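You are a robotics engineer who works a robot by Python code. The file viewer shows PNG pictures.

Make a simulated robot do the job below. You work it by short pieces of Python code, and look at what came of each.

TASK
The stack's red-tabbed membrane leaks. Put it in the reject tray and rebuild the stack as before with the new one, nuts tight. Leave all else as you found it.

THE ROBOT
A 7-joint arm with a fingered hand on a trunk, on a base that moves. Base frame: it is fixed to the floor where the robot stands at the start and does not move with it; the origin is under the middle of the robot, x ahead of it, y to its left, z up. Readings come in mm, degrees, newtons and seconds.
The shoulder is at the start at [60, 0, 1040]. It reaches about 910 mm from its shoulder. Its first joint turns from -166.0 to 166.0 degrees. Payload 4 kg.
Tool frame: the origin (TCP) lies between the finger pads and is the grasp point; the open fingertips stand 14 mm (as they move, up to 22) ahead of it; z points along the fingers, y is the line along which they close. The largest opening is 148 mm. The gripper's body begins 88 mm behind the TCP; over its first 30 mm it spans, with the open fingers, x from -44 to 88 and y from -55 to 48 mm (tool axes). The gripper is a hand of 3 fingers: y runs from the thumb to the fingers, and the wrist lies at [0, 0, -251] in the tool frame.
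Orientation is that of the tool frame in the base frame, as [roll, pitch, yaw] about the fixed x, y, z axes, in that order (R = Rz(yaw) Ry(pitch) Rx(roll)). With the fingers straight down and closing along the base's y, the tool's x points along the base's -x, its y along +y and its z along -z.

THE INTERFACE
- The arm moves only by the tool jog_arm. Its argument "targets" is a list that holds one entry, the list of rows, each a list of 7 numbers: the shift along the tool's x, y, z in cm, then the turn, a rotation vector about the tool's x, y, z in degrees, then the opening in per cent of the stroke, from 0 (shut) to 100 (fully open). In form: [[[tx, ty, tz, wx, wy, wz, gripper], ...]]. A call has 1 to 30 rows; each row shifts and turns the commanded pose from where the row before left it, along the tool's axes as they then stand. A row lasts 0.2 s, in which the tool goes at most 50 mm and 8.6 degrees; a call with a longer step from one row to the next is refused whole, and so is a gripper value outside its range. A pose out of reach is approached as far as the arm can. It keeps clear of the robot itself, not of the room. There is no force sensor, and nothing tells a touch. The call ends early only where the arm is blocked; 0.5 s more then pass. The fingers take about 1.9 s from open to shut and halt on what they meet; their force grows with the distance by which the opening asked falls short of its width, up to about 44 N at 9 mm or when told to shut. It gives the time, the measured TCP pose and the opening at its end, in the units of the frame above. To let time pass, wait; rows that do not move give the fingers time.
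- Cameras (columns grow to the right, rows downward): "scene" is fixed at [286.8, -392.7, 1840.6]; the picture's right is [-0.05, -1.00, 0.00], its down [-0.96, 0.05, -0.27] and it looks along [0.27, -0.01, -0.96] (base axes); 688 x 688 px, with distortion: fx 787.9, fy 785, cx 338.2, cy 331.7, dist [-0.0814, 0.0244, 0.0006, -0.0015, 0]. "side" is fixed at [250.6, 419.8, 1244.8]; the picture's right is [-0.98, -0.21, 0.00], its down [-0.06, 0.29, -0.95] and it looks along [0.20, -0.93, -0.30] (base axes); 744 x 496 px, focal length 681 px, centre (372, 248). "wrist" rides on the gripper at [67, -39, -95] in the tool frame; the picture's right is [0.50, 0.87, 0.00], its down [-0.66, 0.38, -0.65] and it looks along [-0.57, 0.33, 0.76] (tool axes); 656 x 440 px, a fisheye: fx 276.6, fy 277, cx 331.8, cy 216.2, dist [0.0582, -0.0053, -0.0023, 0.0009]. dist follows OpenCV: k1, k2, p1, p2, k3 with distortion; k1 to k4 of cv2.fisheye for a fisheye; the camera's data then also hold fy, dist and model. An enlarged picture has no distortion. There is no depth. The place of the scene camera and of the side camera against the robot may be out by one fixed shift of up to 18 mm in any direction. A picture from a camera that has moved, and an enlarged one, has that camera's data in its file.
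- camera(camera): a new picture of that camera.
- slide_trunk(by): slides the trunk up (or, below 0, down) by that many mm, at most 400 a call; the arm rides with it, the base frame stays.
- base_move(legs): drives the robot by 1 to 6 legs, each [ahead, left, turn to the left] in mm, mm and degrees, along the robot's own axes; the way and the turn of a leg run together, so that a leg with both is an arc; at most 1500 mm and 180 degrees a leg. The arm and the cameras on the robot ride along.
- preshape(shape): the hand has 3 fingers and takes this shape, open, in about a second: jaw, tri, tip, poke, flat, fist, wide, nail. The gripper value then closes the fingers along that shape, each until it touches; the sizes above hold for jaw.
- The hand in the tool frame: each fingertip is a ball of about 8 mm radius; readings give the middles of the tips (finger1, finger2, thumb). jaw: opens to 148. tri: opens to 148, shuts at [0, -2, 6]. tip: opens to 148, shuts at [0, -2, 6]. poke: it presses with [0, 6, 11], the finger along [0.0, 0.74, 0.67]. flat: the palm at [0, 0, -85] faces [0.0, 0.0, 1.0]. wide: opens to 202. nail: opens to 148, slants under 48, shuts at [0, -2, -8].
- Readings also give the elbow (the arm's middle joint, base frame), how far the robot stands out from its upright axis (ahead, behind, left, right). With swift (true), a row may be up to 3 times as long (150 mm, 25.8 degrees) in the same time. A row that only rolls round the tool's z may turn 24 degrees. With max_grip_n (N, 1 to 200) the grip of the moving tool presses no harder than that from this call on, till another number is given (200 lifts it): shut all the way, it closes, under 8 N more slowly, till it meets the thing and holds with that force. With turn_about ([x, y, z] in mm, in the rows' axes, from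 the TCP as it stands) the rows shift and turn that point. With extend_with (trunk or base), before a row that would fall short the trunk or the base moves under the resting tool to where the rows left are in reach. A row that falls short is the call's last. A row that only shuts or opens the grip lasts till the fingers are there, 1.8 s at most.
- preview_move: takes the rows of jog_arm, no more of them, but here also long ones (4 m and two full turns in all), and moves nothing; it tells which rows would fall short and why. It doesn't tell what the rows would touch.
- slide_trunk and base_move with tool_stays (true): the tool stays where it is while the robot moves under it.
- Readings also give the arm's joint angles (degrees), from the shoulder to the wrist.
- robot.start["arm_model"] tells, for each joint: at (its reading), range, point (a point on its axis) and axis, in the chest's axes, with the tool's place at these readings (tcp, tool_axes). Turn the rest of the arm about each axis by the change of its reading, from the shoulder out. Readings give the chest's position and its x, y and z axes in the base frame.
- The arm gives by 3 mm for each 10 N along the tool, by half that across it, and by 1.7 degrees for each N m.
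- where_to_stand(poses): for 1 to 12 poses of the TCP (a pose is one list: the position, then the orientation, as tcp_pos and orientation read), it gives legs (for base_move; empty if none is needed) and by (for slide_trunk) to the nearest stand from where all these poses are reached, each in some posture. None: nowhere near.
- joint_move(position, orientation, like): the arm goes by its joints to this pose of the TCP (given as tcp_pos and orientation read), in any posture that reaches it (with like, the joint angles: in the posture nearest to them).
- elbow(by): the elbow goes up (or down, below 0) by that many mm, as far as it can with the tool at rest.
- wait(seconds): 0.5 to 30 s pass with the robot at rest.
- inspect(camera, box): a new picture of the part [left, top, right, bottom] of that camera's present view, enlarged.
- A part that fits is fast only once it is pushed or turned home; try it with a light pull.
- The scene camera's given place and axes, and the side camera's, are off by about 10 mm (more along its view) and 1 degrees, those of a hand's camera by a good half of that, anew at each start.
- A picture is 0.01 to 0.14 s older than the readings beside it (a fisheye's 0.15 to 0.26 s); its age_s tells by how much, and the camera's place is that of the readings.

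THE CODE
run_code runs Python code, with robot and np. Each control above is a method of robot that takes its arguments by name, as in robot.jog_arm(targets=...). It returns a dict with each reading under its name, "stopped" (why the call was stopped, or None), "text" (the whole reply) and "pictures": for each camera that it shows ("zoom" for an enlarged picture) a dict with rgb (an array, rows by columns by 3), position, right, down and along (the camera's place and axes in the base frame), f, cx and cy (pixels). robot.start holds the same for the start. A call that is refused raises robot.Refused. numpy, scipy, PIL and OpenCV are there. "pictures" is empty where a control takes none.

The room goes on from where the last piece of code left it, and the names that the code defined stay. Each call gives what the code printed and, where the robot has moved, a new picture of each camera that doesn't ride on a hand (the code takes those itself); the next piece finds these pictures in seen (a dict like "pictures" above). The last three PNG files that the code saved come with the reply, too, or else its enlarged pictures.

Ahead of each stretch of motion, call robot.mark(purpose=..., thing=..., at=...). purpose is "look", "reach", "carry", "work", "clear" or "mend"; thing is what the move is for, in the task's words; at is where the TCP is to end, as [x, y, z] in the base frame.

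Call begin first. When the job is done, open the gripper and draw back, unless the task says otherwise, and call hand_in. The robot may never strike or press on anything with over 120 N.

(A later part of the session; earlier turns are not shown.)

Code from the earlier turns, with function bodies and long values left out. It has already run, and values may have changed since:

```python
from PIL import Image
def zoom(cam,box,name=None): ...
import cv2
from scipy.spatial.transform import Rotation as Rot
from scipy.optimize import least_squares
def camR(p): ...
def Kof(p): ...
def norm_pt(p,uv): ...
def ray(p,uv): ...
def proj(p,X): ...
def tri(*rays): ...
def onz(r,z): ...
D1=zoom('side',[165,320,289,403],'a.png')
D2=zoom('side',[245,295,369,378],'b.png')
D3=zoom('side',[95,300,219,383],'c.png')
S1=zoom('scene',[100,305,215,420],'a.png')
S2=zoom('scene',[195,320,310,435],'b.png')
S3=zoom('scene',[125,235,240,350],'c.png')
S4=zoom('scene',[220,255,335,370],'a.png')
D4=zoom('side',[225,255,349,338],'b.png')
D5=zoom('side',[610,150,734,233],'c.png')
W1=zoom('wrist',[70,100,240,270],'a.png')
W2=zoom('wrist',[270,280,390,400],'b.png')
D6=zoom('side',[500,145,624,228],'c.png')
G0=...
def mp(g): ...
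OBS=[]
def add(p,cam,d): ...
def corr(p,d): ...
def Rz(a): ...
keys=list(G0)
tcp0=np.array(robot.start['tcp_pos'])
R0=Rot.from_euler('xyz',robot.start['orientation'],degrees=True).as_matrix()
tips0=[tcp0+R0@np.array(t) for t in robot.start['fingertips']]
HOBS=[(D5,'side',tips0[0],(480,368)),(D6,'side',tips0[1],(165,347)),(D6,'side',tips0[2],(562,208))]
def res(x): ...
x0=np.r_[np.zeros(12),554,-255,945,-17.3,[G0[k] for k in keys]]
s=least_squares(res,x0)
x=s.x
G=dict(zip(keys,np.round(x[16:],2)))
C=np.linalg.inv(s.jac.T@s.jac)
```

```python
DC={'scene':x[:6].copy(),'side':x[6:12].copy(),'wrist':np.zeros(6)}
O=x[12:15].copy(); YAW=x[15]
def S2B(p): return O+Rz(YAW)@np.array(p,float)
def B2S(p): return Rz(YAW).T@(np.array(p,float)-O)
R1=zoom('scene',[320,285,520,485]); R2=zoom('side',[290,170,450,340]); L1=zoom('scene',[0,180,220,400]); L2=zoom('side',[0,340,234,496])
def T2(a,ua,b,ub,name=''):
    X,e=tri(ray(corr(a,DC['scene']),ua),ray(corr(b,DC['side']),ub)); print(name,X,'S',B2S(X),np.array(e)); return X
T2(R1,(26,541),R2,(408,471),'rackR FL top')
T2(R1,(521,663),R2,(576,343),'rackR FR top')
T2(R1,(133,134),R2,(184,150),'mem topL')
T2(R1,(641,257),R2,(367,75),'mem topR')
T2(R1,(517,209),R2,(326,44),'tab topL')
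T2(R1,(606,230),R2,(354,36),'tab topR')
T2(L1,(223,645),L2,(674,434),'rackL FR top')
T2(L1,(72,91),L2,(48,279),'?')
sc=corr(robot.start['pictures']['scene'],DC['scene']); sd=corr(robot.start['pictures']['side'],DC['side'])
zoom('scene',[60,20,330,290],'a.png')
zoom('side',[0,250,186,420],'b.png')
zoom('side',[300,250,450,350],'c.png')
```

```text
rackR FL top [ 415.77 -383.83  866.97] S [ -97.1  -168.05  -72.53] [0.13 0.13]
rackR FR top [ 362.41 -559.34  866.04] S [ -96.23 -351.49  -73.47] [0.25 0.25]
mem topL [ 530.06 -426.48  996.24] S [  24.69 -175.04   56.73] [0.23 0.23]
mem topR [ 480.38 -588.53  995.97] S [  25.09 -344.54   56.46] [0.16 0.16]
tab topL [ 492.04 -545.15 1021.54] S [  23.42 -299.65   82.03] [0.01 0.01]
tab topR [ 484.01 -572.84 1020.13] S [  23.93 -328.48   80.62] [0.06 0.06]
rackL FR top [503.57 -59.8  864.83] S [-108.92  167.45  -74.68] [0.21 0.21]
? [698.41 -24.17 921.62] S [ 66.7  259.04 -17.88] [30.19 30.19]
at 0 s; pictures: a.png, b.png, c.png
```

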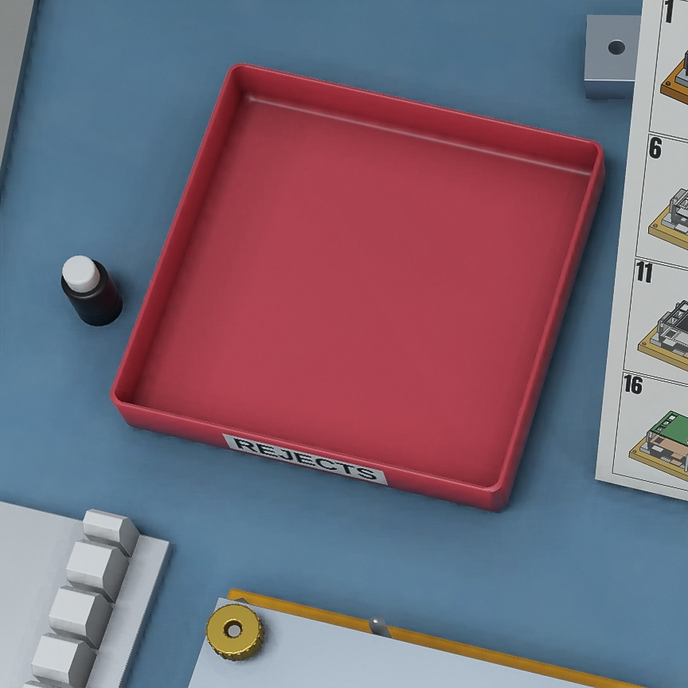

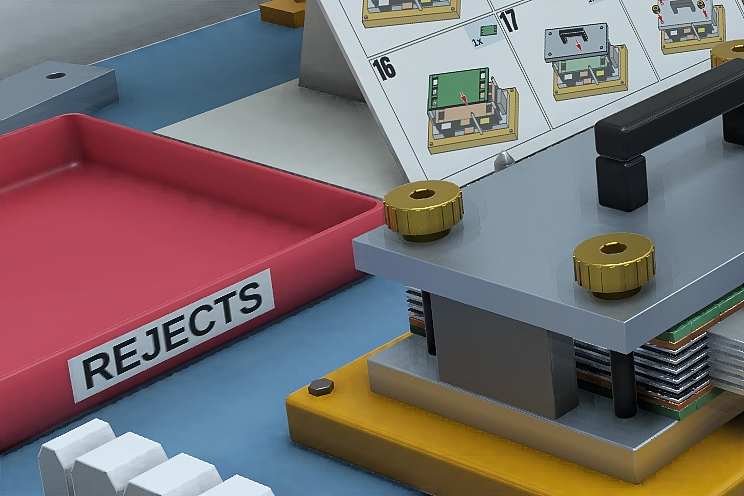

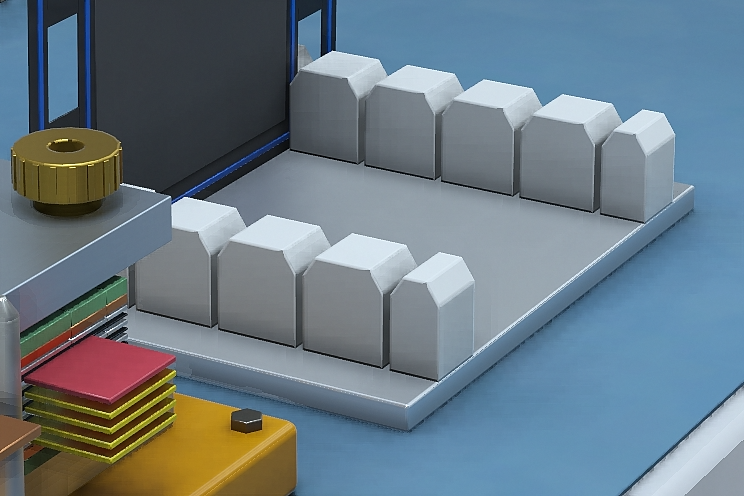

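```python
TR=zoom('scene',[60,20,330,290]); TD=zoom('side',[0,250,186,420]); RD=zoom('side',[300,250,450,350])
T2(TR,(603,143),TD,(74,113),'tray BR rim')
T2(TR,(503,489),TD,(386,203),'tray FR rim')
T2(R1,(27,547),RD,(411,431),'rackR FL bottom')
T2(R1,(76,510),RD,(413,281),'tooth')
T2(L1,(114,605),L2,(556,414),'toothL front')
T2(L1,(283,141),L2,(51,196),'toothL back')
def ortho(p,w,ur=(-250,450),vr=(-700,450),sc_=0.8):
    us=np.arange(ur[1],ur[0],-1/sc_); vs=np.arange(vr[1],vr[0],-1/sc_)
    V,U=np.meshgrid(vs,us); X=(np.c_[U.ravel(),V.ravel(),np.full(U.size,w)]@Rz(YAW).T)+O
    uv=proj(p,X).astype(np.float32).reshape(U.shape+(2,))
    im=cv2.remap(np.ascontiguousarray(p['rgb']),uv[...,0],uv[...,1],cv2.INTER_LINEAR)
    for u in range(-700,701,50):
        y=int((ur[1]-u)*sc_); cv2.line(im,(0,y),(im.shape[1],y),(255,255,0) if u%100==0 else (120,120,0),1); cv2.putText(im,str(u),(2,y-2),0,0.4,(255,255,255))
        xx=int((vr[1]-u)*sc_); cv2.line(im,(xx,0),(xx,im.shape[0]),(255,255,0) if u%100==0 else (120,120,0),1); cv2.putText(im,str(u),(xx+2,12),0,0.4,(255,255,255))
    return im
Image.fromarray(ortho(sc,-80,sc_=1.0)).save('a.png')
```

```text
tray BR rim [ 929.98 -367.65  888.41] S [389.39  -0.72 -51.09] [0.96 0.96]
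tray FR rim [ 724.95 -305.99  887.12] S [175.3   -2.37 -52.38] [0.09 0.09]
rackR FL bottom [ 414.81 -384.    859.17] S [ -97.96 -168.5   -80.33] [0.37 0.37]
tooth [ 420.42 -402.51  893.92] S [ -87.13 -184.52  -45.59] [1.73 1.73]
toothL front [516.97 -24.71 893.81] S [-106.48  204.93  -45.69] [0.81 0.81]
toothL back [715.4  -86.51 896.19] S [101.34 204.5  -43.32] [1.54 1.54]
at 0 s; pictures: a.png
```

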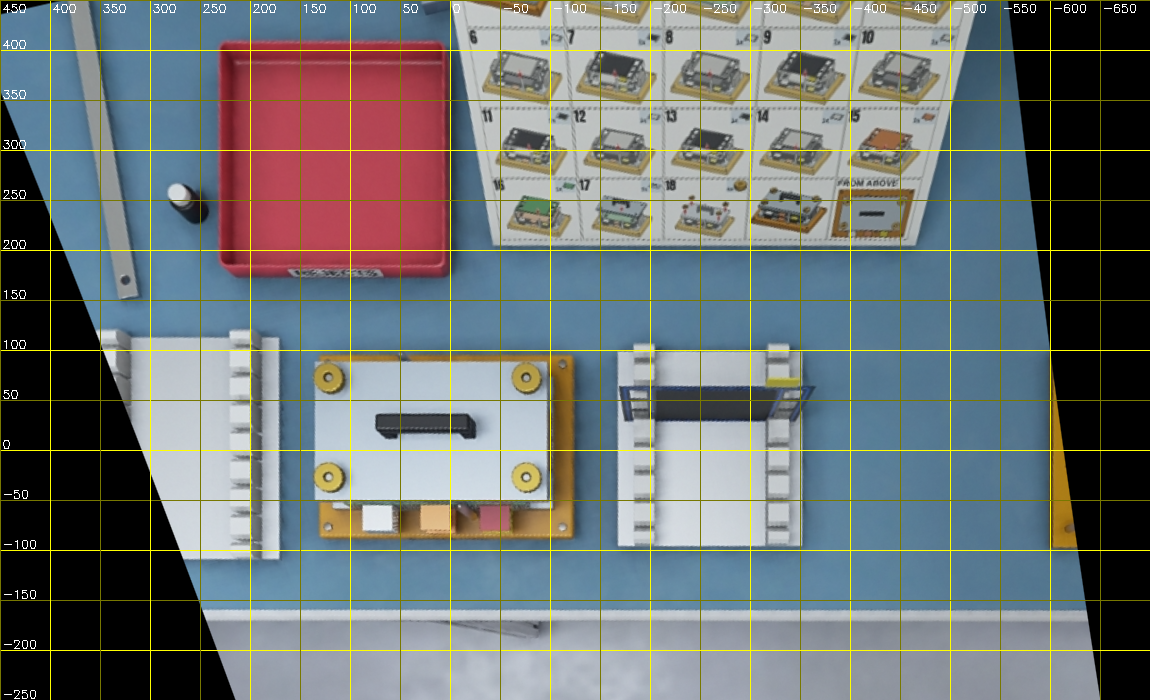

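```python
U=Rz(YAW)@[1,0,0]; V=Rz(YAW)@[0,1,0]; Wz=np.array([0,0,1.])
def Rdown(psi): return Rz(psi)@np.diag([-1.,1,-1])
def eul(R): return [float(a) for a in Rot.from_matrix(R).as_euler('xyz',degrees=True)]
def pose6(p,R): return [float(a) for a in p]+eul(R)
def Ryz(y,z):
    y=np.array(y,float);z=np.array(z,float);z/=np.linalg.norm(z);y-=z*(y@z);y/=np.linalg.norm(y);return np.c_[np.cross(y,z),y,z]
Rtb=Rdown(YAW+90)
Rh=Ryz(-Wz,U)
sets={'nuts':[pose6(S2B([a*45,b*89.5,10]),Rtb) for a in(1,-1) for b in(1,-1)],
'tray':[pose6(S2B([255,107,-60]),Rtb)],
'level':[pose6(S2B([-85,-55,-8]),Rh)],
'newmem':[pose6(S2B([24,-315,75]),Rtb)],
'rackL':[pose6(S2B([-80,260,-40]),Rtb)],
'parkR':[pose6(S2B([0,-475,-45]),Rtb)],
'parkB':[pose6(S2B([150,-165,-70]),Rtb)]}
for k,v in sets.items(): print(k,robot.where_to_stand(poses=v)['text'])
print(robot.where_to_stand(poses=sum(sets.values(),[]))['text'])
print(B2S([0,0,0]))
zoom('side',[330,250,744,496],'a.png')
zoom('scene',[0,420,330,688],'b.png')
```

```text
nuts legs: [[150.0, 0.0, 0.0]]
by: 0.0
tray legs: [[450.0, 150.0, 0.0]]
by: -100.0
level legs: []
by: 0.0
newmem legs: [[75.0, -225.0, 0.0]]
by: 0.0
rackL legs: []
by: 0.0
parkR legs: [[75.0, -300.0, 0.0]]
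by: 0.0
parkB legs: [[75.0, -375.0, 0.0]]
by: 0.0
legs: [[225.0, -450.0, 0.0], [0.0, 0.0, -15.0]]
by: -100.0
[-607.69   75.84 -939.51]
at 0 s; pictures: scene, side, a.png, b.png
```

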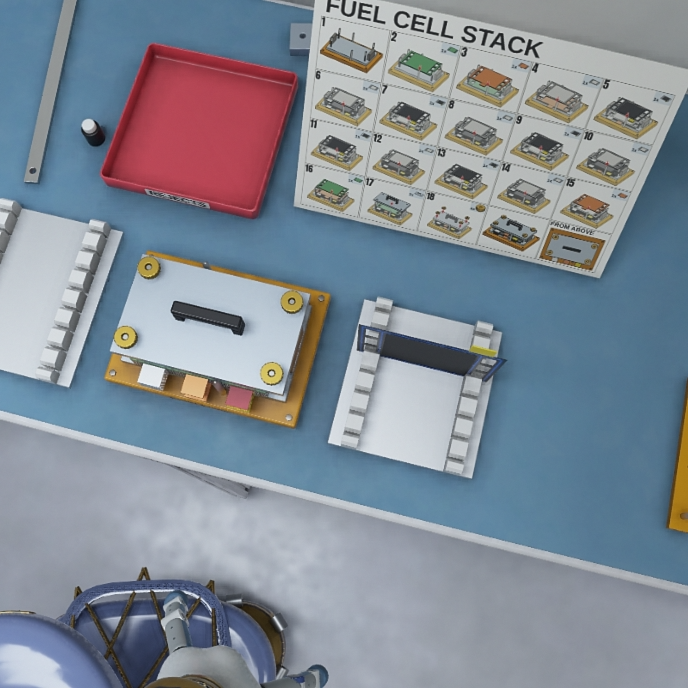

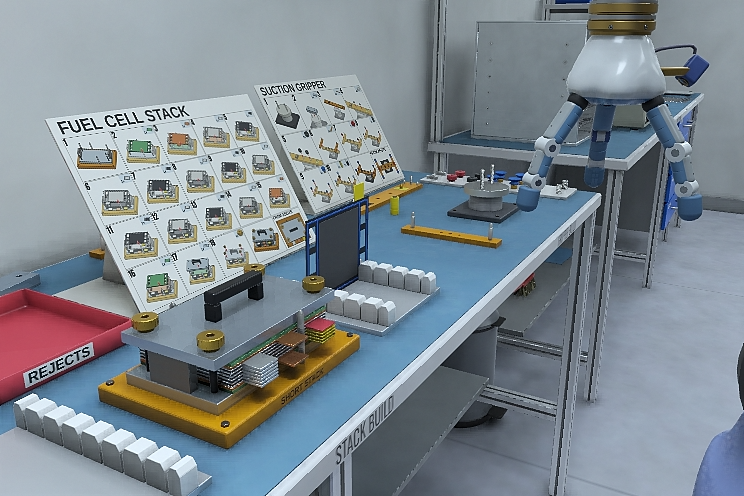

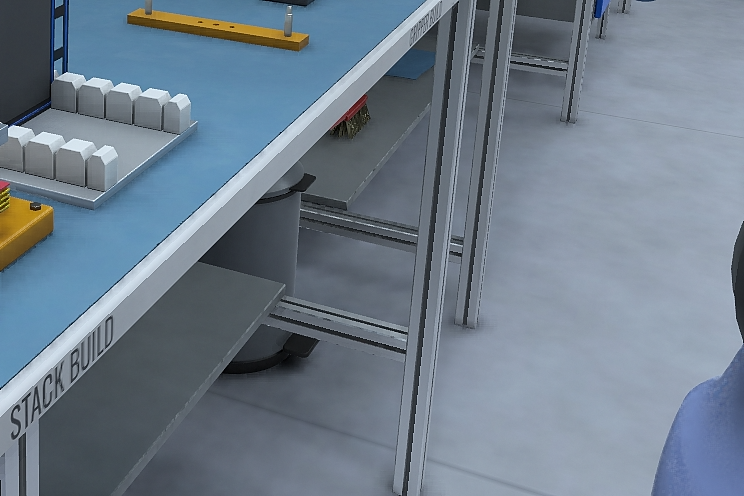

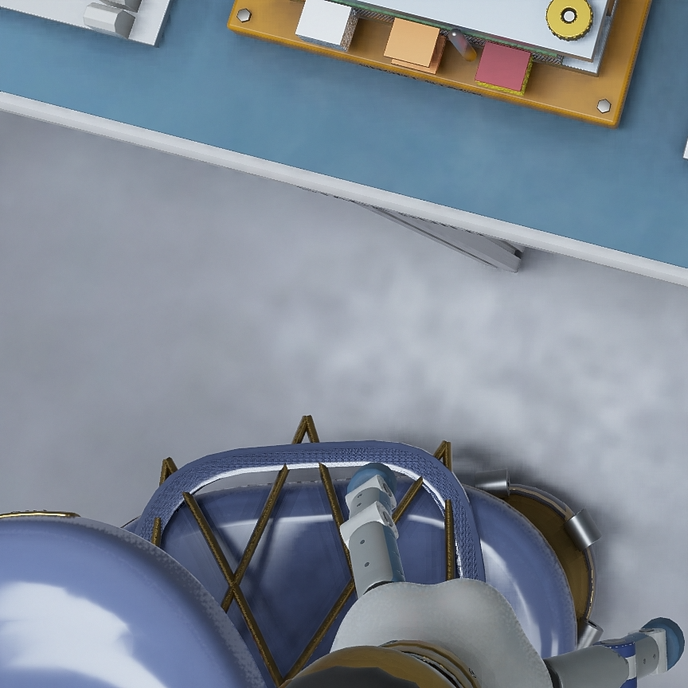

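```python
for z in (100,300,500,700): print(z,onz(ray(sc,(146,567)),z),onz(ray(sc,(245,598)),z))
print('leg foot',B2S(onz(ray(sc,(247,492)),0)))
def emu(poses,bu,bv,hd):
    b=S2B([bu,bv,0]); b[2]=0; out=[]
    for q in poses:
        p=Rz(hd).T@(np.array(q[:3])-b); R=Rz(hd).T@Rot.from_euler('xyz',q[3:],degrees=True).as_matrix()
        out.append(pose6(p,R))
    return out
for bu,bv in [(-470,0),(-470,60),(-500,0),(-540,-20)]:
    print('stand',bu,bv)
    for k,v in sets.items():
        r=robot.where_to_stand(poses=emu(v,bu,bv,YAW)); print('  ',k,r['legs'],r['by'])
```

```text
100 [268.    22.37 100.  ] [ 194.32 -188.17  100.  ]
300 [270.38 -25.05 300.  ] [ 205.16 -211.43  300.  ]
500 [272.76 -72.48 500.  ] [ 216.  -234.7  500. ]
700 [ 275.15 -119.9   700.  ] [ 226.83 -257.96  700.  ]
leg foot [-146.94   22.45 -939.51]
stand -470 0
   nuts [] 0.0
   tray [[150.0, 75.0, 0.0]] 0.0
   level [[-75.0, 150.0, 0.0]] 0.0
   newmem [[75.0, 0.0, 0.0]] 0.0
   rackL [] 0.0
   parkR [[75.0, -75.0, 0.0]] 0.0
   parkB [[75.0, 0.0, 0.0]] 0.0
stand -470 60
   nuts [] 0.0
   tray [[150.0, 0.0, 0.0]] 0.0
   level [[-75.0, 75.0, 0.0]] 0.0
   newmem [[75.0, -75.0, 0.0]] 0.0
   rackL [] 0.0
   parkR [[75.0, -150.0, 0.0]] 0.0
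   parkB [[75.0, -75.0, 0.0]] 0.0
stand -500 0
   nuts [] 0.0
   tray [[225.0, 75.0, 0.0]] 0.0
   level [[-75.0, 0.0, 0.0]] 100.0
   newmem [[75.0, -75.0, 0.0]] 0.0
   rackL [] 0.0
   parkR [[75.0, -150.0, 0.0]] 0.0
   parkB [[75.0, -75.0, 0.0]] 0.0
stand -540 -20
   nuts [[75.0, 0.0, 0.0]] 0.0
   tray [[225.0, 75.0, 0.0]] 0.0
   level [[-75.0, 75.0, 0.0]] 0.0
   newmem [[75.0, -75.0, 0.0]] 0.0
   rackL [] 0.0
   parkR [[75.0, -150.0, 0.0]] 0.0
   parkB [[150.0, 0.0, 0.0]] 0.0
at 0 s; pictures: scene, side
```

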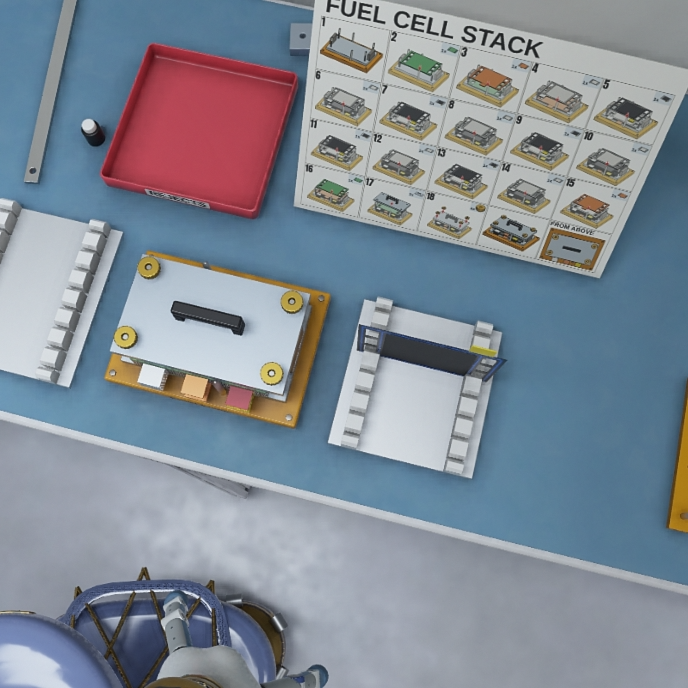

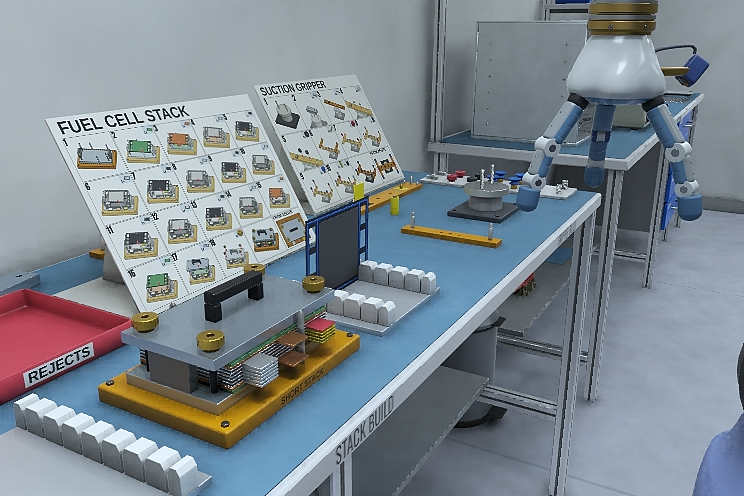

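```python
from scipy.spatial.transform import Slerp
ST={'last':robot.start,'p':np.array(robot.start['tcp_pos']),'R':R0.copy(),'g':100.}
def Rof(r): return Rot.from_euler('xyz',r['orientation'],degrees=True).as_matrix()
def row(p0,Ra,p1,Rb,g):
    t=Ra.T@(p1-p0)/10; w=Rot.from_matrix(Ra.T@Rb).as_rotvec(degrees=True)
    return [float(a) for a in np.r_[t,w,g]]
AM=robot.start['arm_model']
def fk(q):
    R=np.eye(3);t=np.zeros(3);pts=[]
    for i in range(7):
        a=np.array(AM['axis'][i]);a/=np.linalg.norm(a);p=np.array(AM['point'][i]);Ri=Rot.from_rotvec(a*np.radians(q[i]-AM['at'][i])).as_matrix()
        pts.append(R@p+t)
        t=R@(p-Ri@p)+t;R=R@Ri
    return R@np.array(AM['tcp'])+t,R@np.array(AM['tool_axes']).T,pts
for d in (620,650,680,710):
    for z in (900,):
        r=robot.preview_move(targets=[[row(ST['p'],ST['R'],np.array([d,-50,z]),Rdown(0),100)]])
        print(d,z,r['text'])
```

```text
620 900 every row is in reach
fingertips at the last pose, as now bent (base frame): [[549.0, -9.0, 894.0], [691.0, -9.0, 894.0], [620.0, -132.0, 894.0]]
650 900 every row is in reach
fingertips at the last pose, as now bent (base frame): [[579.0, -9.0, 894.0], [721.0, -9.0, 894.0], [650.0, -132.0, 894.0]]
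680 900 every row is in reach
fingertips at the last pose, as now bent (base frame): [[609.0, -9.0, 894.0], [751.0, -9.0, 894.0], [680.0, -132.0, 894.0]]
710 900 every row is in reach
fingertips at the last pose, as now bent (base frame): [[639.0, -9.0, 894.0], [781.0, -9.0, 894.0], [710.0, -132.0, 894.0]]
at 0 s; pictures: scene, side
```

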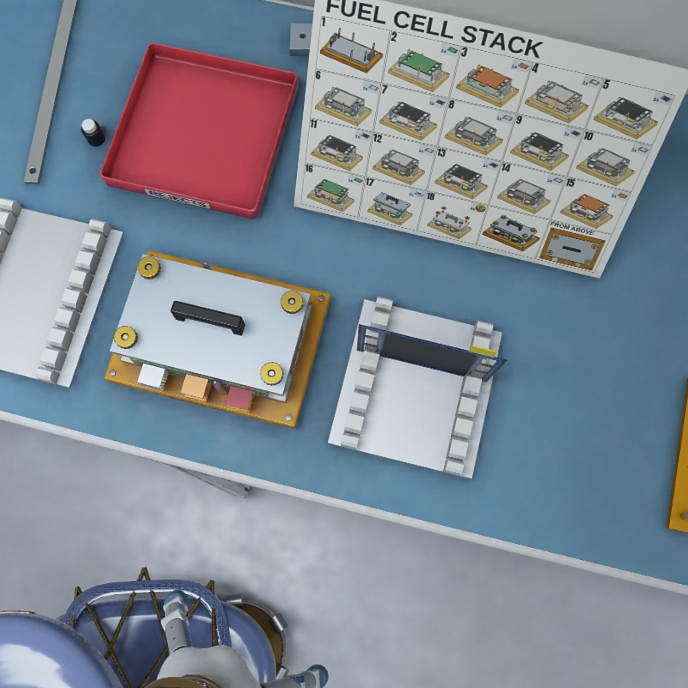

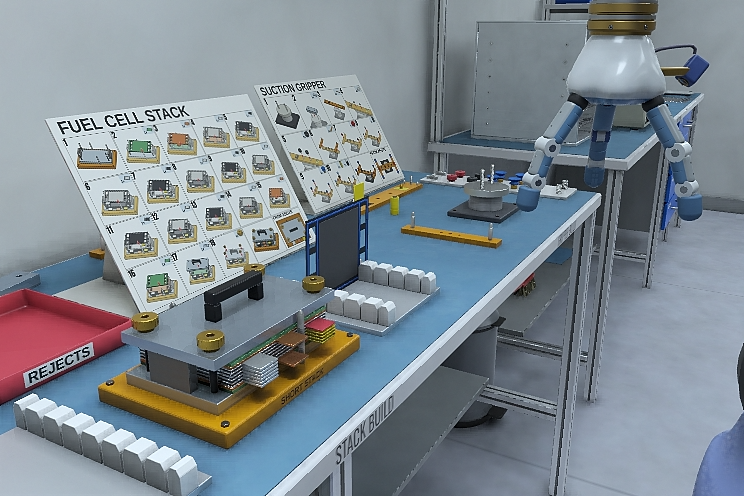

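```python
def show(r,full=False):
    s=B2S(r['tcp_pos'])
    print('t',r['clock'],'tcp',r['tcp_pos'],'S',s,'ori',r['orientation'],'w',r['gripper_width'],'stopped',r['stopped'])
    print('   tips',r['fingertips'],'q',r['joint angles'])
    if full: print(r['text'])
b=S2B([-478,0,0])[:2]; th=YAW
vv=Rz(-th/2)[:2,:2]@b/np.sinc(np.radians(th/2)/np.pi)
print(b,vv)
robot.mark(purpose='reach',thing='stack (stand in front of it)',at=[float(a) for a in np.r_[b,0]+Rz(th)@tcp0])
r=robot.base_move(legs=[[float(vv[0]),float(vv[1]),float(th)]])
show(r,True); ST['last']=r
```

```text
[ 101.5  -110.77] [117.34 -94.72]
t 1.8 tcp [190.3, -419.8, 1090.8] S [-301.88 -269.02  151.29] ori [179.9, 0.0, 162.8] w 147.8 stopped None
   tips [[71.3, 41.1, 5.9], [-70.8, 40.8, 6.1], [0.1, -81.9, 5.9]] q [-6.6, -24.2, -54.6, 113.7, -19.8, 81.5, -132.5]
clock: 1.8
tcp_pos: [190.3, -419.8, 1090.8]
orientation: [179.9, 0.0, 162.8]
gripper_width: 147.8
shape: jaw
fingertips: [[71.3, 41.1, 5.9], [-70.8, 40.8, 6.1], [0.1, -81.9, 5.9]]
joint angles: [-6.6, -24.2, -54.6, 113.7, -19.8, 81.5, -132.5]
elbow: [35.6, -135.3, 1355.7]
trunk travel left (down, up): [-475.0, 115.0]
robot x, y, heading: [104.9, -108.5, -17.0]
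stands out: [261.0, 312.0, 315.0, 362.0]
chest position: [101.3, -107.4, 1040.2]
chest axes: [[0.9551, -0.2961, 0.0002], [0.2961, 0.9551, -0.0001], [-0.0001, 0.0002, 1.0]]
at 2 s; pictures: scene, side
```

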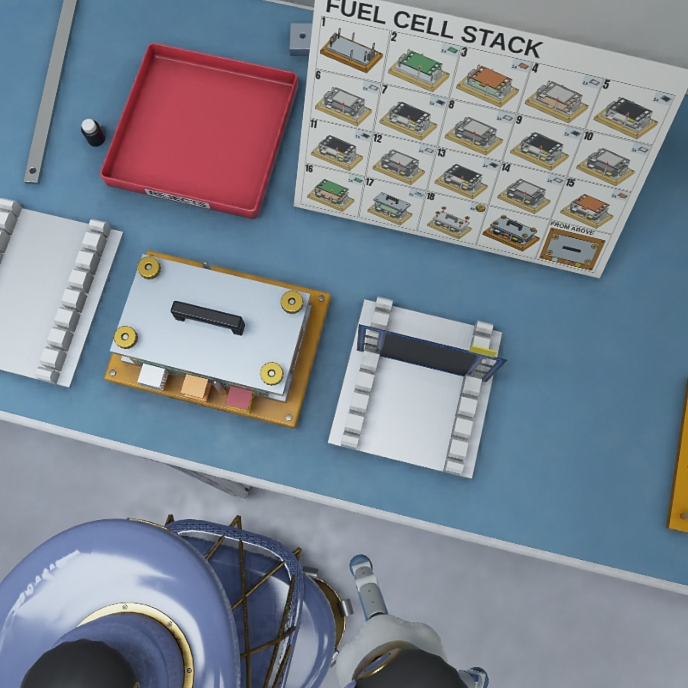

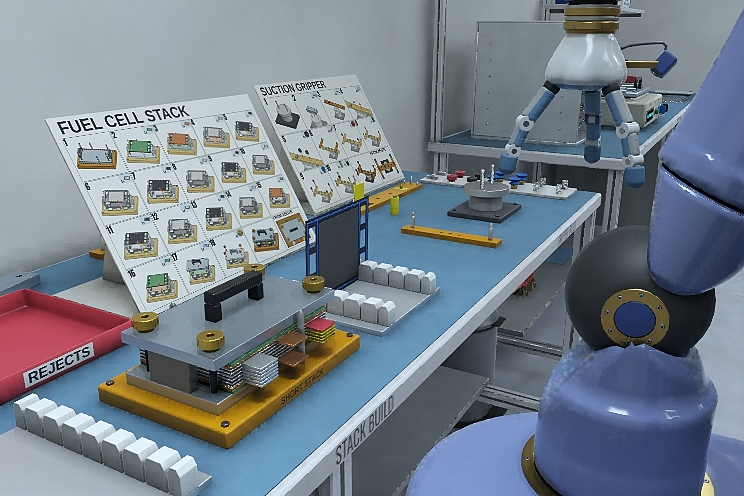

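```python
ST['p']=np.array(r['tcp_pos']); ST['R']=Rof(r)
def plan(vias,vmax=45.,wmax=8.3,blend=30.,ease=True):
    """vias: list of (p,R,g); returns poses sampled per row on a rounded path"""
    P=[ST['p']];Rs=[ST['R']];Gs=[ST['g']]
    for v in vias:
        P.append(P[-1] if v[0] is None else np.array(v[0],float));Rs.append(Rs[-1] if v[1] is None else v[1]);Gs.append(Gs[-1] if v[2] is None else v[2])
    n=len(P)-1; N=200
    L=[np.linalg.norm(P[i+1]-P[i]) for i in range(n)]
    sl=Slerp(np.arange(n+1),Rot.from_matrix(np.array(Rs)))
    ts=np.linspace(0,n,n*N+1)
    pp=np.array([np.interp(ts,np.arange(n+1),np.array(P)[:,k]) for k in range(3)]).T
    for i in range(1,n):
        if min(L[i-1],L[i])<1e-6 or blend<=0: continue
        d=min(blend,0.5*L[i-1],0.5*L[i]); a=i-d/L[i-1]; b_=i+d/L[i]
        A=P[i]+(P[i-1]-P[i])*d/L[i-1]; B=P[i]+(P[i+1]-P[i])*d/L[i]
        m=(ts>=a)&(ts<=b_); t=ts[m]; s_=np.where(t<i,0.5*(t-a)/(i-a),0.5+0.5*(t-i)/(b_-i))[:,None]
        pp[m]=(1-s_)**2*A+2*s_*(1-s_)*P[i]+s_**2*B
    rr=sl(ts); gg=np.interp(ts,np.arange(n+1),Gs)
    da=np.degrees((rr[:-1].inv()*rr[1:]).magnitude()); dl=np.linalg.norm(np.diff(pp,axis=0),axis=1)
    c=np.r_[0,np.cumsum(np.maximum(np.maximum(dl/vmax,da/wmax),1e-9))]
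    T=c[-1]
    if ease:
        m=max(1,int(np.ceil(T)))
        while True:
            w=np.ones(m)
            if m>=2: w[0]=min(w[0],.6); w[-1]=.35
            if m>=4: w[0]=.45; w[1]=.85; w[-2]=.7
            if w.sum()>=T or (m==1 and T<=1): break
            m+=1
    else: m=max(1,int(np.ceil(T-1e-6))); w=np.ones(m)
    cs=np.cumsum(w)/w.sum()*T; tq=np.interp(cs,c,ts)
    return [(np.array([np.interp(t,ts,pp[:,k]) for k in range(3)]),sl(min(t,n)).as_matrix(),float(np.interp(t,ts,gg))) for t in tq]
LOG=[]
def rows_of(poses):
    p,R=ST['p'],ST['R'];out=[]
    for q,Q,g in poses: out.append(row(p,R,q,Q,min(100,max(0,g))));p,R=q,Q
    return out
def send(poses,quiet=False,**kw):
    for i in range(0,len(poses),30):
        ch=poses[i:i+30]
        r=robot.jog_arm(targets=[rows_of(ch)],**kw)
        ST['p'],ST['R'],ST['g']=ch[-1][0].copy(),ch[-1][1].copy(),ch[-1][2]; ST['last']=r; LOG.append((ST['p'],ST['R'],ST['g'],{k:v for k,v in r.items() if k!='pictures'}))
        e=np.array(r['tcp_pos'])-ST['p']; ea=Rot.from_matrix(Rof(r)@ST['R'].T).as_rotvec(degrees=True)
        if not quiet or r['stopped']: show(r); print('   err S',Rz(YAW).T@e,'ang',Rz(YAW).T@ea)
        if r['stopped']: print(r['text']); raise RuntimeError('stopped')
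    return r
def go(vias,vmax=45.,wmax=8.3,blend=30.,ease=True,quiet=False,**kw): return send(plan(vias,vmax,wmax,blend,ease),quiet,**kw)
def pv(vias,**k):
    ps=plan(vias,**k); st=max(1,int(np.ceil(len(ps)/30))); ps=ps[::-1][::st][::-1]
    return robot.preview_move(targets=[rows_of(ps)])['text']
def mark(purpose,thing,at): robot.mark(purpose=purpose,thing=thing,at=[float(a) for a in at])
def cam(name='wrist',save=None):
    p=robot.camera(camera=name)['pictures'][name]
    if save: Image.fromarray(p['rgb']).save(save)
    return p
WP=[]
def wshot(save=None):
    p=cam('wrist',save); p['tcp']=np.array(ST['last']['tcp_pos']); p['Rt']=Rof(ST['last']); p['cp']=ST['p'].copy(); p['cR']=ST['R'].copy(); WP.append(p); return p
wshot('a.png')
v1=[(S2B([-150,-40,150]),Rdown(-110),55)]
print(pv(v1))
mark('reach','front left nut',S2B([-45,89.5,17]))
go(v1)
wshot('b.png')
```

```text
every row is in reach
fingertips at the last pose, as now bent (base frame): [[466.0, -193.0, 1083.0], [417.0, -326.0, 1084.0], [326.0, -218.0, 1083.0]]
t 4.8 tcp [402.8, -245.3, 1088.3] S [-150.4   -39.54  148.79] ori [179.9, 0.2, 69.7] w 69.4 stopped None
   tips [[33.7, 20.8, 4.6], [-34.1, 20.4, 4.6], [0.0, -44.2, 5.9]] q [7.4, -15.1, -1.2, 117.9, -0.6, 77.1, -5.2]
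   err S [-0.4   0.46 -1.21] ang [-0.2  -0.09 -0.3 ]
at 5 s; pictures: scene, side, a.png, b.png
```

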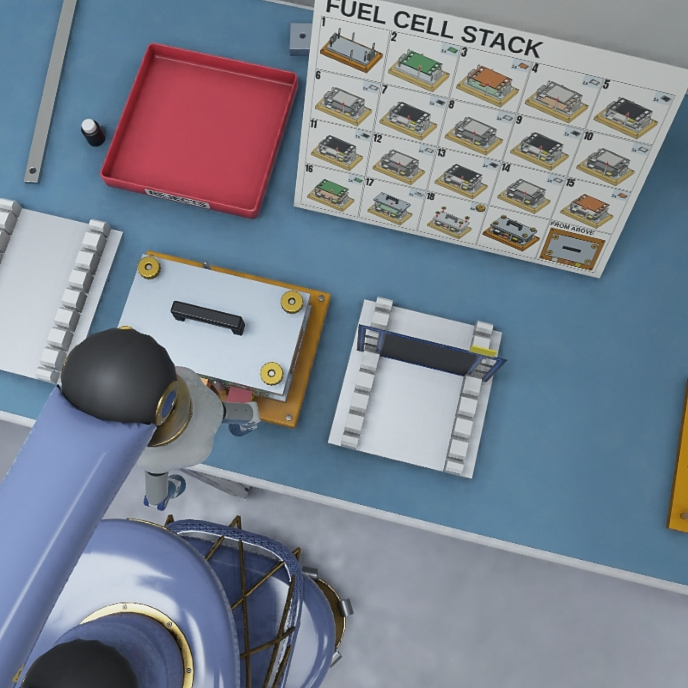

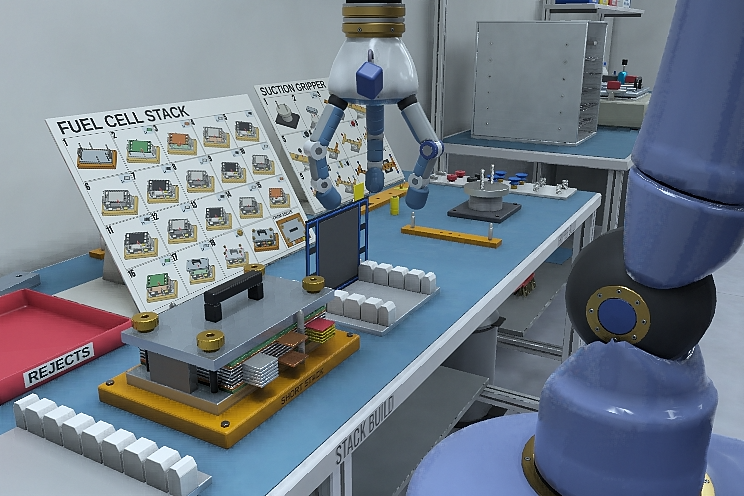

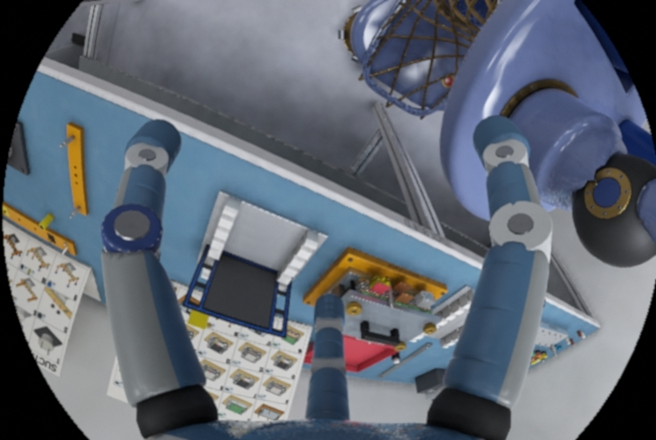

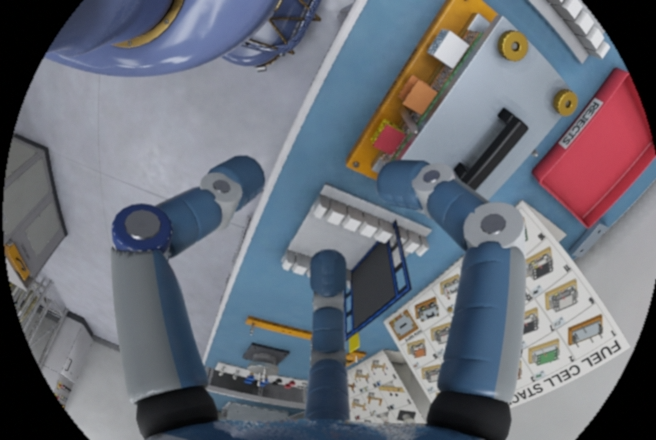

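```python
rr=robot.camera(camera='wrist'); print(rr['text'])
def wz(box,name=None):
    p=zoom('wrist',box,name); p['tcp']=np.array(ST['last']['tcp_pos']); p['Rt']=Rof(ST['last']); p['cp']=ST['p'].copy(); p['cR']=ST['R'].copy(); return p
A1=wz([350,0,600,200],'a.png')
A2=zoom('side',[295,100,455,220],'b.png')
print({a:b for a,b in A1.items() if a!='rgb'},A1['rgb'].shape)
```

```text
taken
{'position': array([ 389.3, -168.4, 1182.1]), 'right': array([ 0.99,  0.17, -0.  ]), 'down': array([ 0.13, -0.74,  0.66]), 'along': array([ 0.11, -0.65, -0.75]), 'f': 314.5, 'cx': -18.5, 'cy': 674.2, 'age_s': 0.183, 'tcp': array([ 402.8, -245.3, 1088.3]), 'Rt': array([[ 0.35,  0.94,  0.  ],
       [ 0.94, -0.35, -0.  ],
       [-0.  ,  0.  , -1.  ]]), 'cp': array([ 403.05, -245.86, 1089.51]), 'cR': array([[ 0.34,  0.94, -0.  ],
       [ 0.94, -0.34,  0.  ],
       [-0.  , -0.  , -1.  ]])} (656, 656, 3)
at 5 s; pictures: a.png, b.png
```

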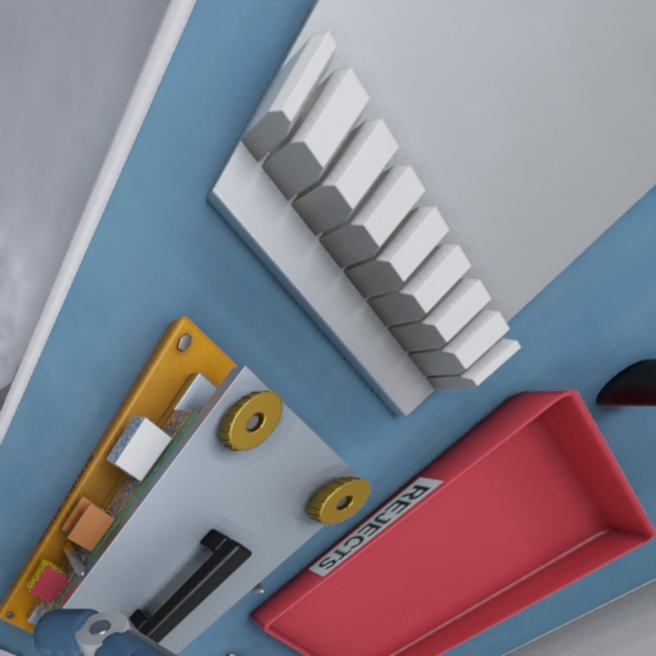

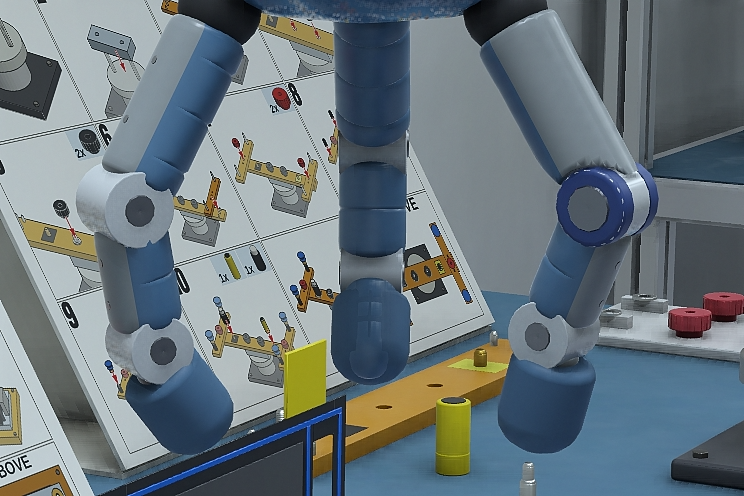

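```python
A1=wz([480,15,590,125],'a.png')
A3=wz([345,70,455,180],'b.png')
A4=wz([405,0,515,110],'c.png')
M=mp(G)
for nm,p in (('A1',A1),('A3',A3),('A4',A4)):
    print(nm,{k:tuple(np.round(proj(p,S2B(v))[0]).astype(int).tolist()) for k,v in M.items() if np.all((proj(p,S2B(v))[0]>0)&(proj(p,S2B(v))[0]<656))})
```

```text
A1 {'nutFL': (167, 338), 'nutBL': (351, 504), 'plFL': (147, 222), 'plBL': (401, 469), 'plFLb': (121, 225), 'plBLb': (369, 462), 'boltFL': (25, 171), 'grFLt': (49, 312), 'grFLb': (42, 311)}
A3 {'rFL': (221, 363), 'rFR': (145, 479), 'rBL': (319, 414), 'rBR': (239, 525), 'cFL': (409, 93), 'cFR': (311, 242), 'cBL': (515, 160), 'cBR': (413, 301), 'c2FL': (376, 61), 'c2FR': (287, 202), 'pinF': (376, 398), 'boltFR': (60, 579), 'grFRt': (203, 605)}
A4 {'nutFL': (548, 303), 'plFL': (519, 140), 'plFLb': (483, 145), 'gFL': (232, 286), 'gFR': (145, 418), 'gBL': (308, 346), 'gBR': (218, 470), 'g6FL': (203, 283), 'cFL': (74, 533), 'cFR': (9, 633), 'cBL': (145, 578), 'c2FL': (52, 512), 'boltFL': (348, 69), 'grFLt': (382, 266), 'grFLb': (373, 265), 'lowFLb': (311, 262)}
at 5 s; pictures: a.png, b.png, c.png
```

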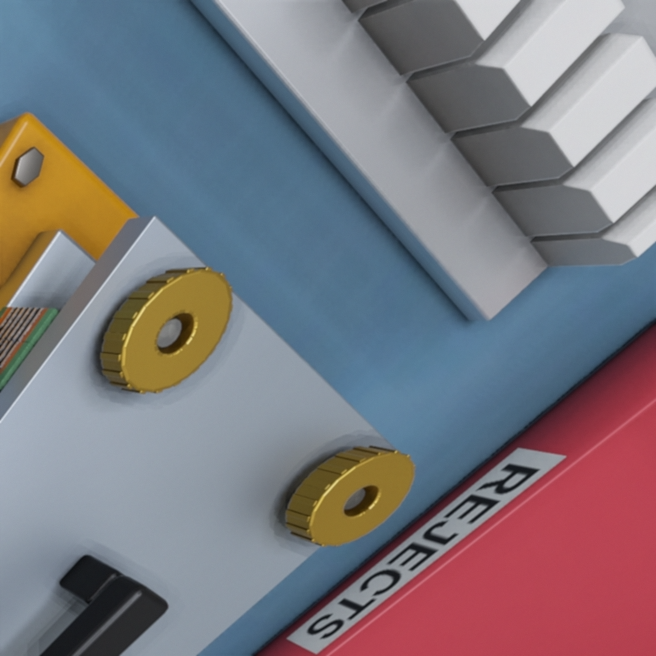

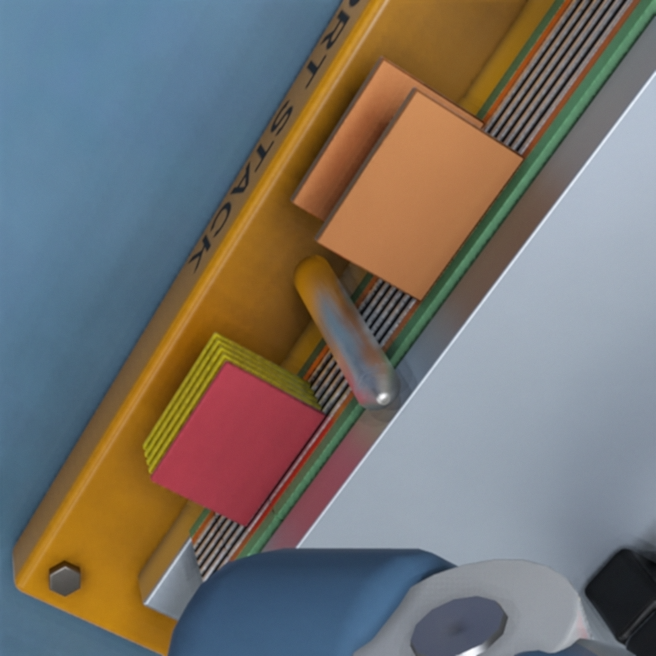

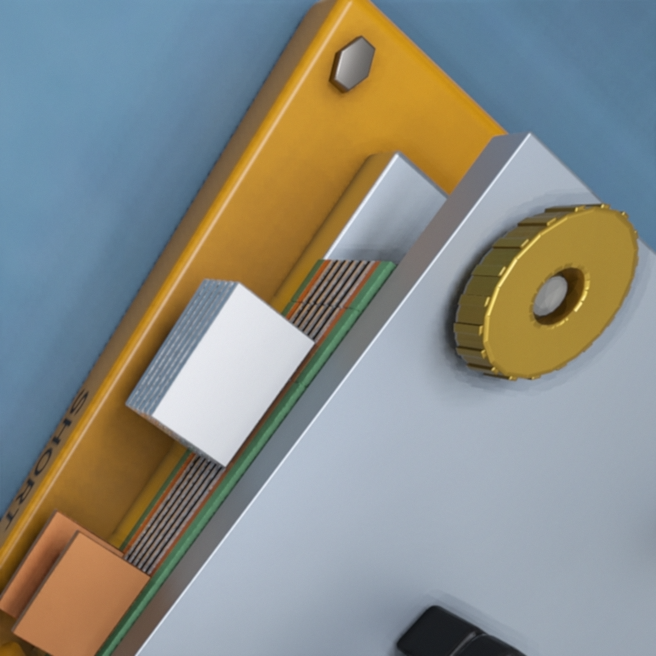

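```python
add(A1,'wrist',dict(nutFL=(176,333),nutBL=(362,500),plFL=(155,217),boltFL=(29,167)))
add(A3,'wrist',dict(rFL=(226,362),rFR=(151,478),rBL=(324,415),rBR=(245,525),cFL=(416,91),cFR=(317,240),cBL=(522,158),cBR=(419,300),c2FL=(383,60),c2FR=(292,200),pinF=(383,398),boltFR=(65,579)))
add(A4,'wrist',dict(nutFL=(558,296),plFL=(529,133),gFL=(239,282),gFR=(152,415),gBL=(314,343),gBR=(225,467),boltFL=(355,64),grFLt=(392,262),cFL=(80,531)))
v1=[(S2B([-45,89.5,95]),Rdown(-190),38),(S2B([-45,89.5,45]),Rdown(-226),36)]
print(pv(v1))
go(v1)
wshot('a.png')
B1=zoom('side',[140,230,290,360],'b.png')
```

```text
every row is in reach
fingertips at the last pose, as now bent (base frame): [[552.0, -197.0, 978.0], [498.0, -141.0, 978.0], [576.0, -120.0, 978.0]]
t 8.6 tcp [540.6, -151.2, 983.1] S [-46.55  91.07  43.59] ori [179.9, -0.1, -46.1] w 53.0 stopped None
   tips [[30.5, 18.1, 5.8], [-30.4, 18.0, 6.0], [0.2, -35.1, 6.4]] q [-1.1, 8.9, 13.2, 111.9, -2.4, 59.6, 134.3]
   err S [-1.55  1.57 -1.41] ang [-0.14 -0.04 -0.1 ]
at 9 s; pictures: scene, side, a.png, b.png
```

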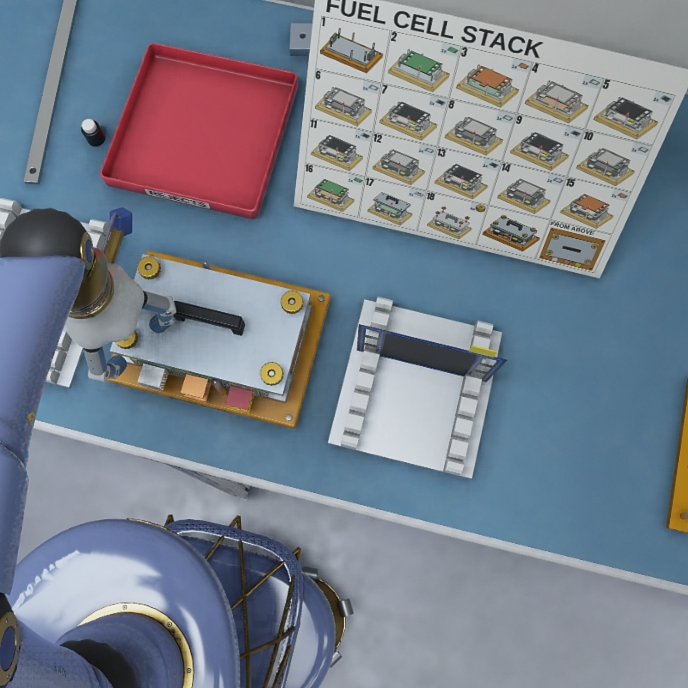

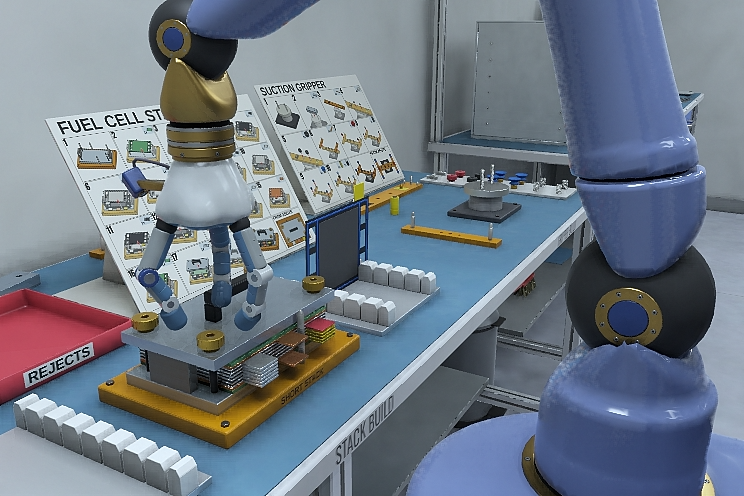

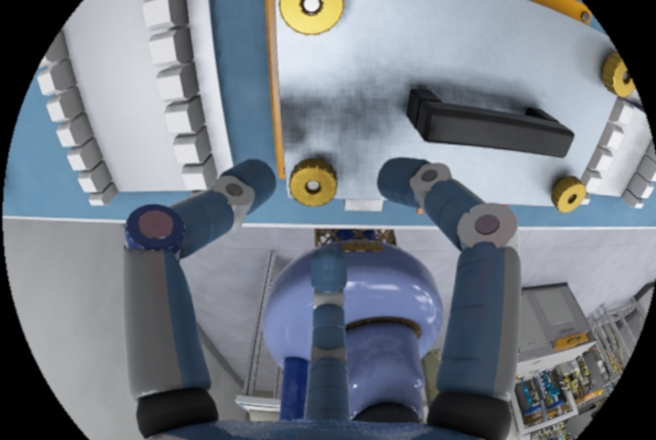

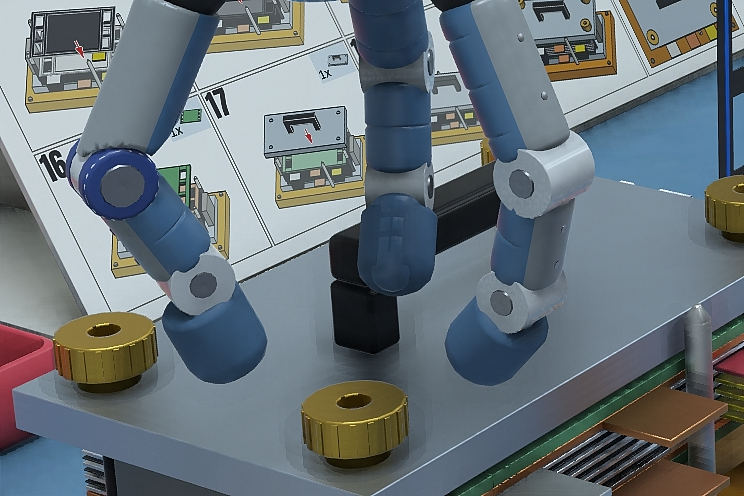

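```python
B2=wz([260,130,370,240],'a.png')
B3=wz([520,110,630,220],'b.png')
B4=wz([255,0,365,110],'c.png')
def pred(p,cam_='wrist'):
    q=corr(p,DC[cam_]) if cam_!='wrist' else wcorr(p,DC['wrist']); H,W_=p['rgb'].shape[:2]
    out={}
    for k,v in mp(G).items():
        X=S2B(v); uv=proj(q,X)[0]
        if (X-q['position'])@q['along']>0 and 0<uv[0]<W_ and 0<uv[1]<H: out[k]=tuple(np.round(uv).astype(int).tolist())
    return out
def wcorr(p,d,e=np.zeros(6)):
    # d: mount error in tool axes; e: error of the pose reading in base axes
    Rt=p['Rt']; q=dict(p); Re=Rot.from_rotvec(np.radians(e[3:])).as_matrix()
    R=Re@Rt@Rot.from_rotvec(np.radians(d[3:6])).as_matrix()@Rt.T
    q['position']=p['tcp']+e[:3]+Re@(np.array(p['position'])-p['tcp']+Rt@d[:3])
    q['right'],q['down'],q['along']=camR(p)@R.T
    return q
for p in (B2,B3,B4): print(pred(p))
for p in WP: print(p['Rt'].T@(p['position']-p['tcp']), p['Rt'].T@p['along'], p['Rt'].T@p['right'])
```

```text
{'nutFL': (434, 268), 'plFL': (269, 340), 'plFLb': (277, 280), 'gFL': (589, 418), 'gBL': (607, 256), 'g6FL': (579, 337), 'boltFL': (246, 198), 'grFLt': (470, 286), 'grFLb': (469, 268), 'lowFLb': (465, 144)}
{'nutFR': (295, 439), 'plFR': (245, 469), 'plFRb': (207, 443), 'rBR': (40, 424), 'boltFR': (82, 408), 'grFRt': (120, 443)}
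{}
[ 68.19 -37.9  -96.17] [-0.57  0.33  0.76] [0.5  0.86 0.  ]
[ 67.11 -39.18 -94.1 ] [-0.57  0.33  0.76] [0.5  0.87 0.  ]
[ 68.81 -38.28 -95.15] [-0.57  0.33  0.76] [0.5  0.87 0.  ]
at 9 s; pictures: a.png, b.png, c.png
```

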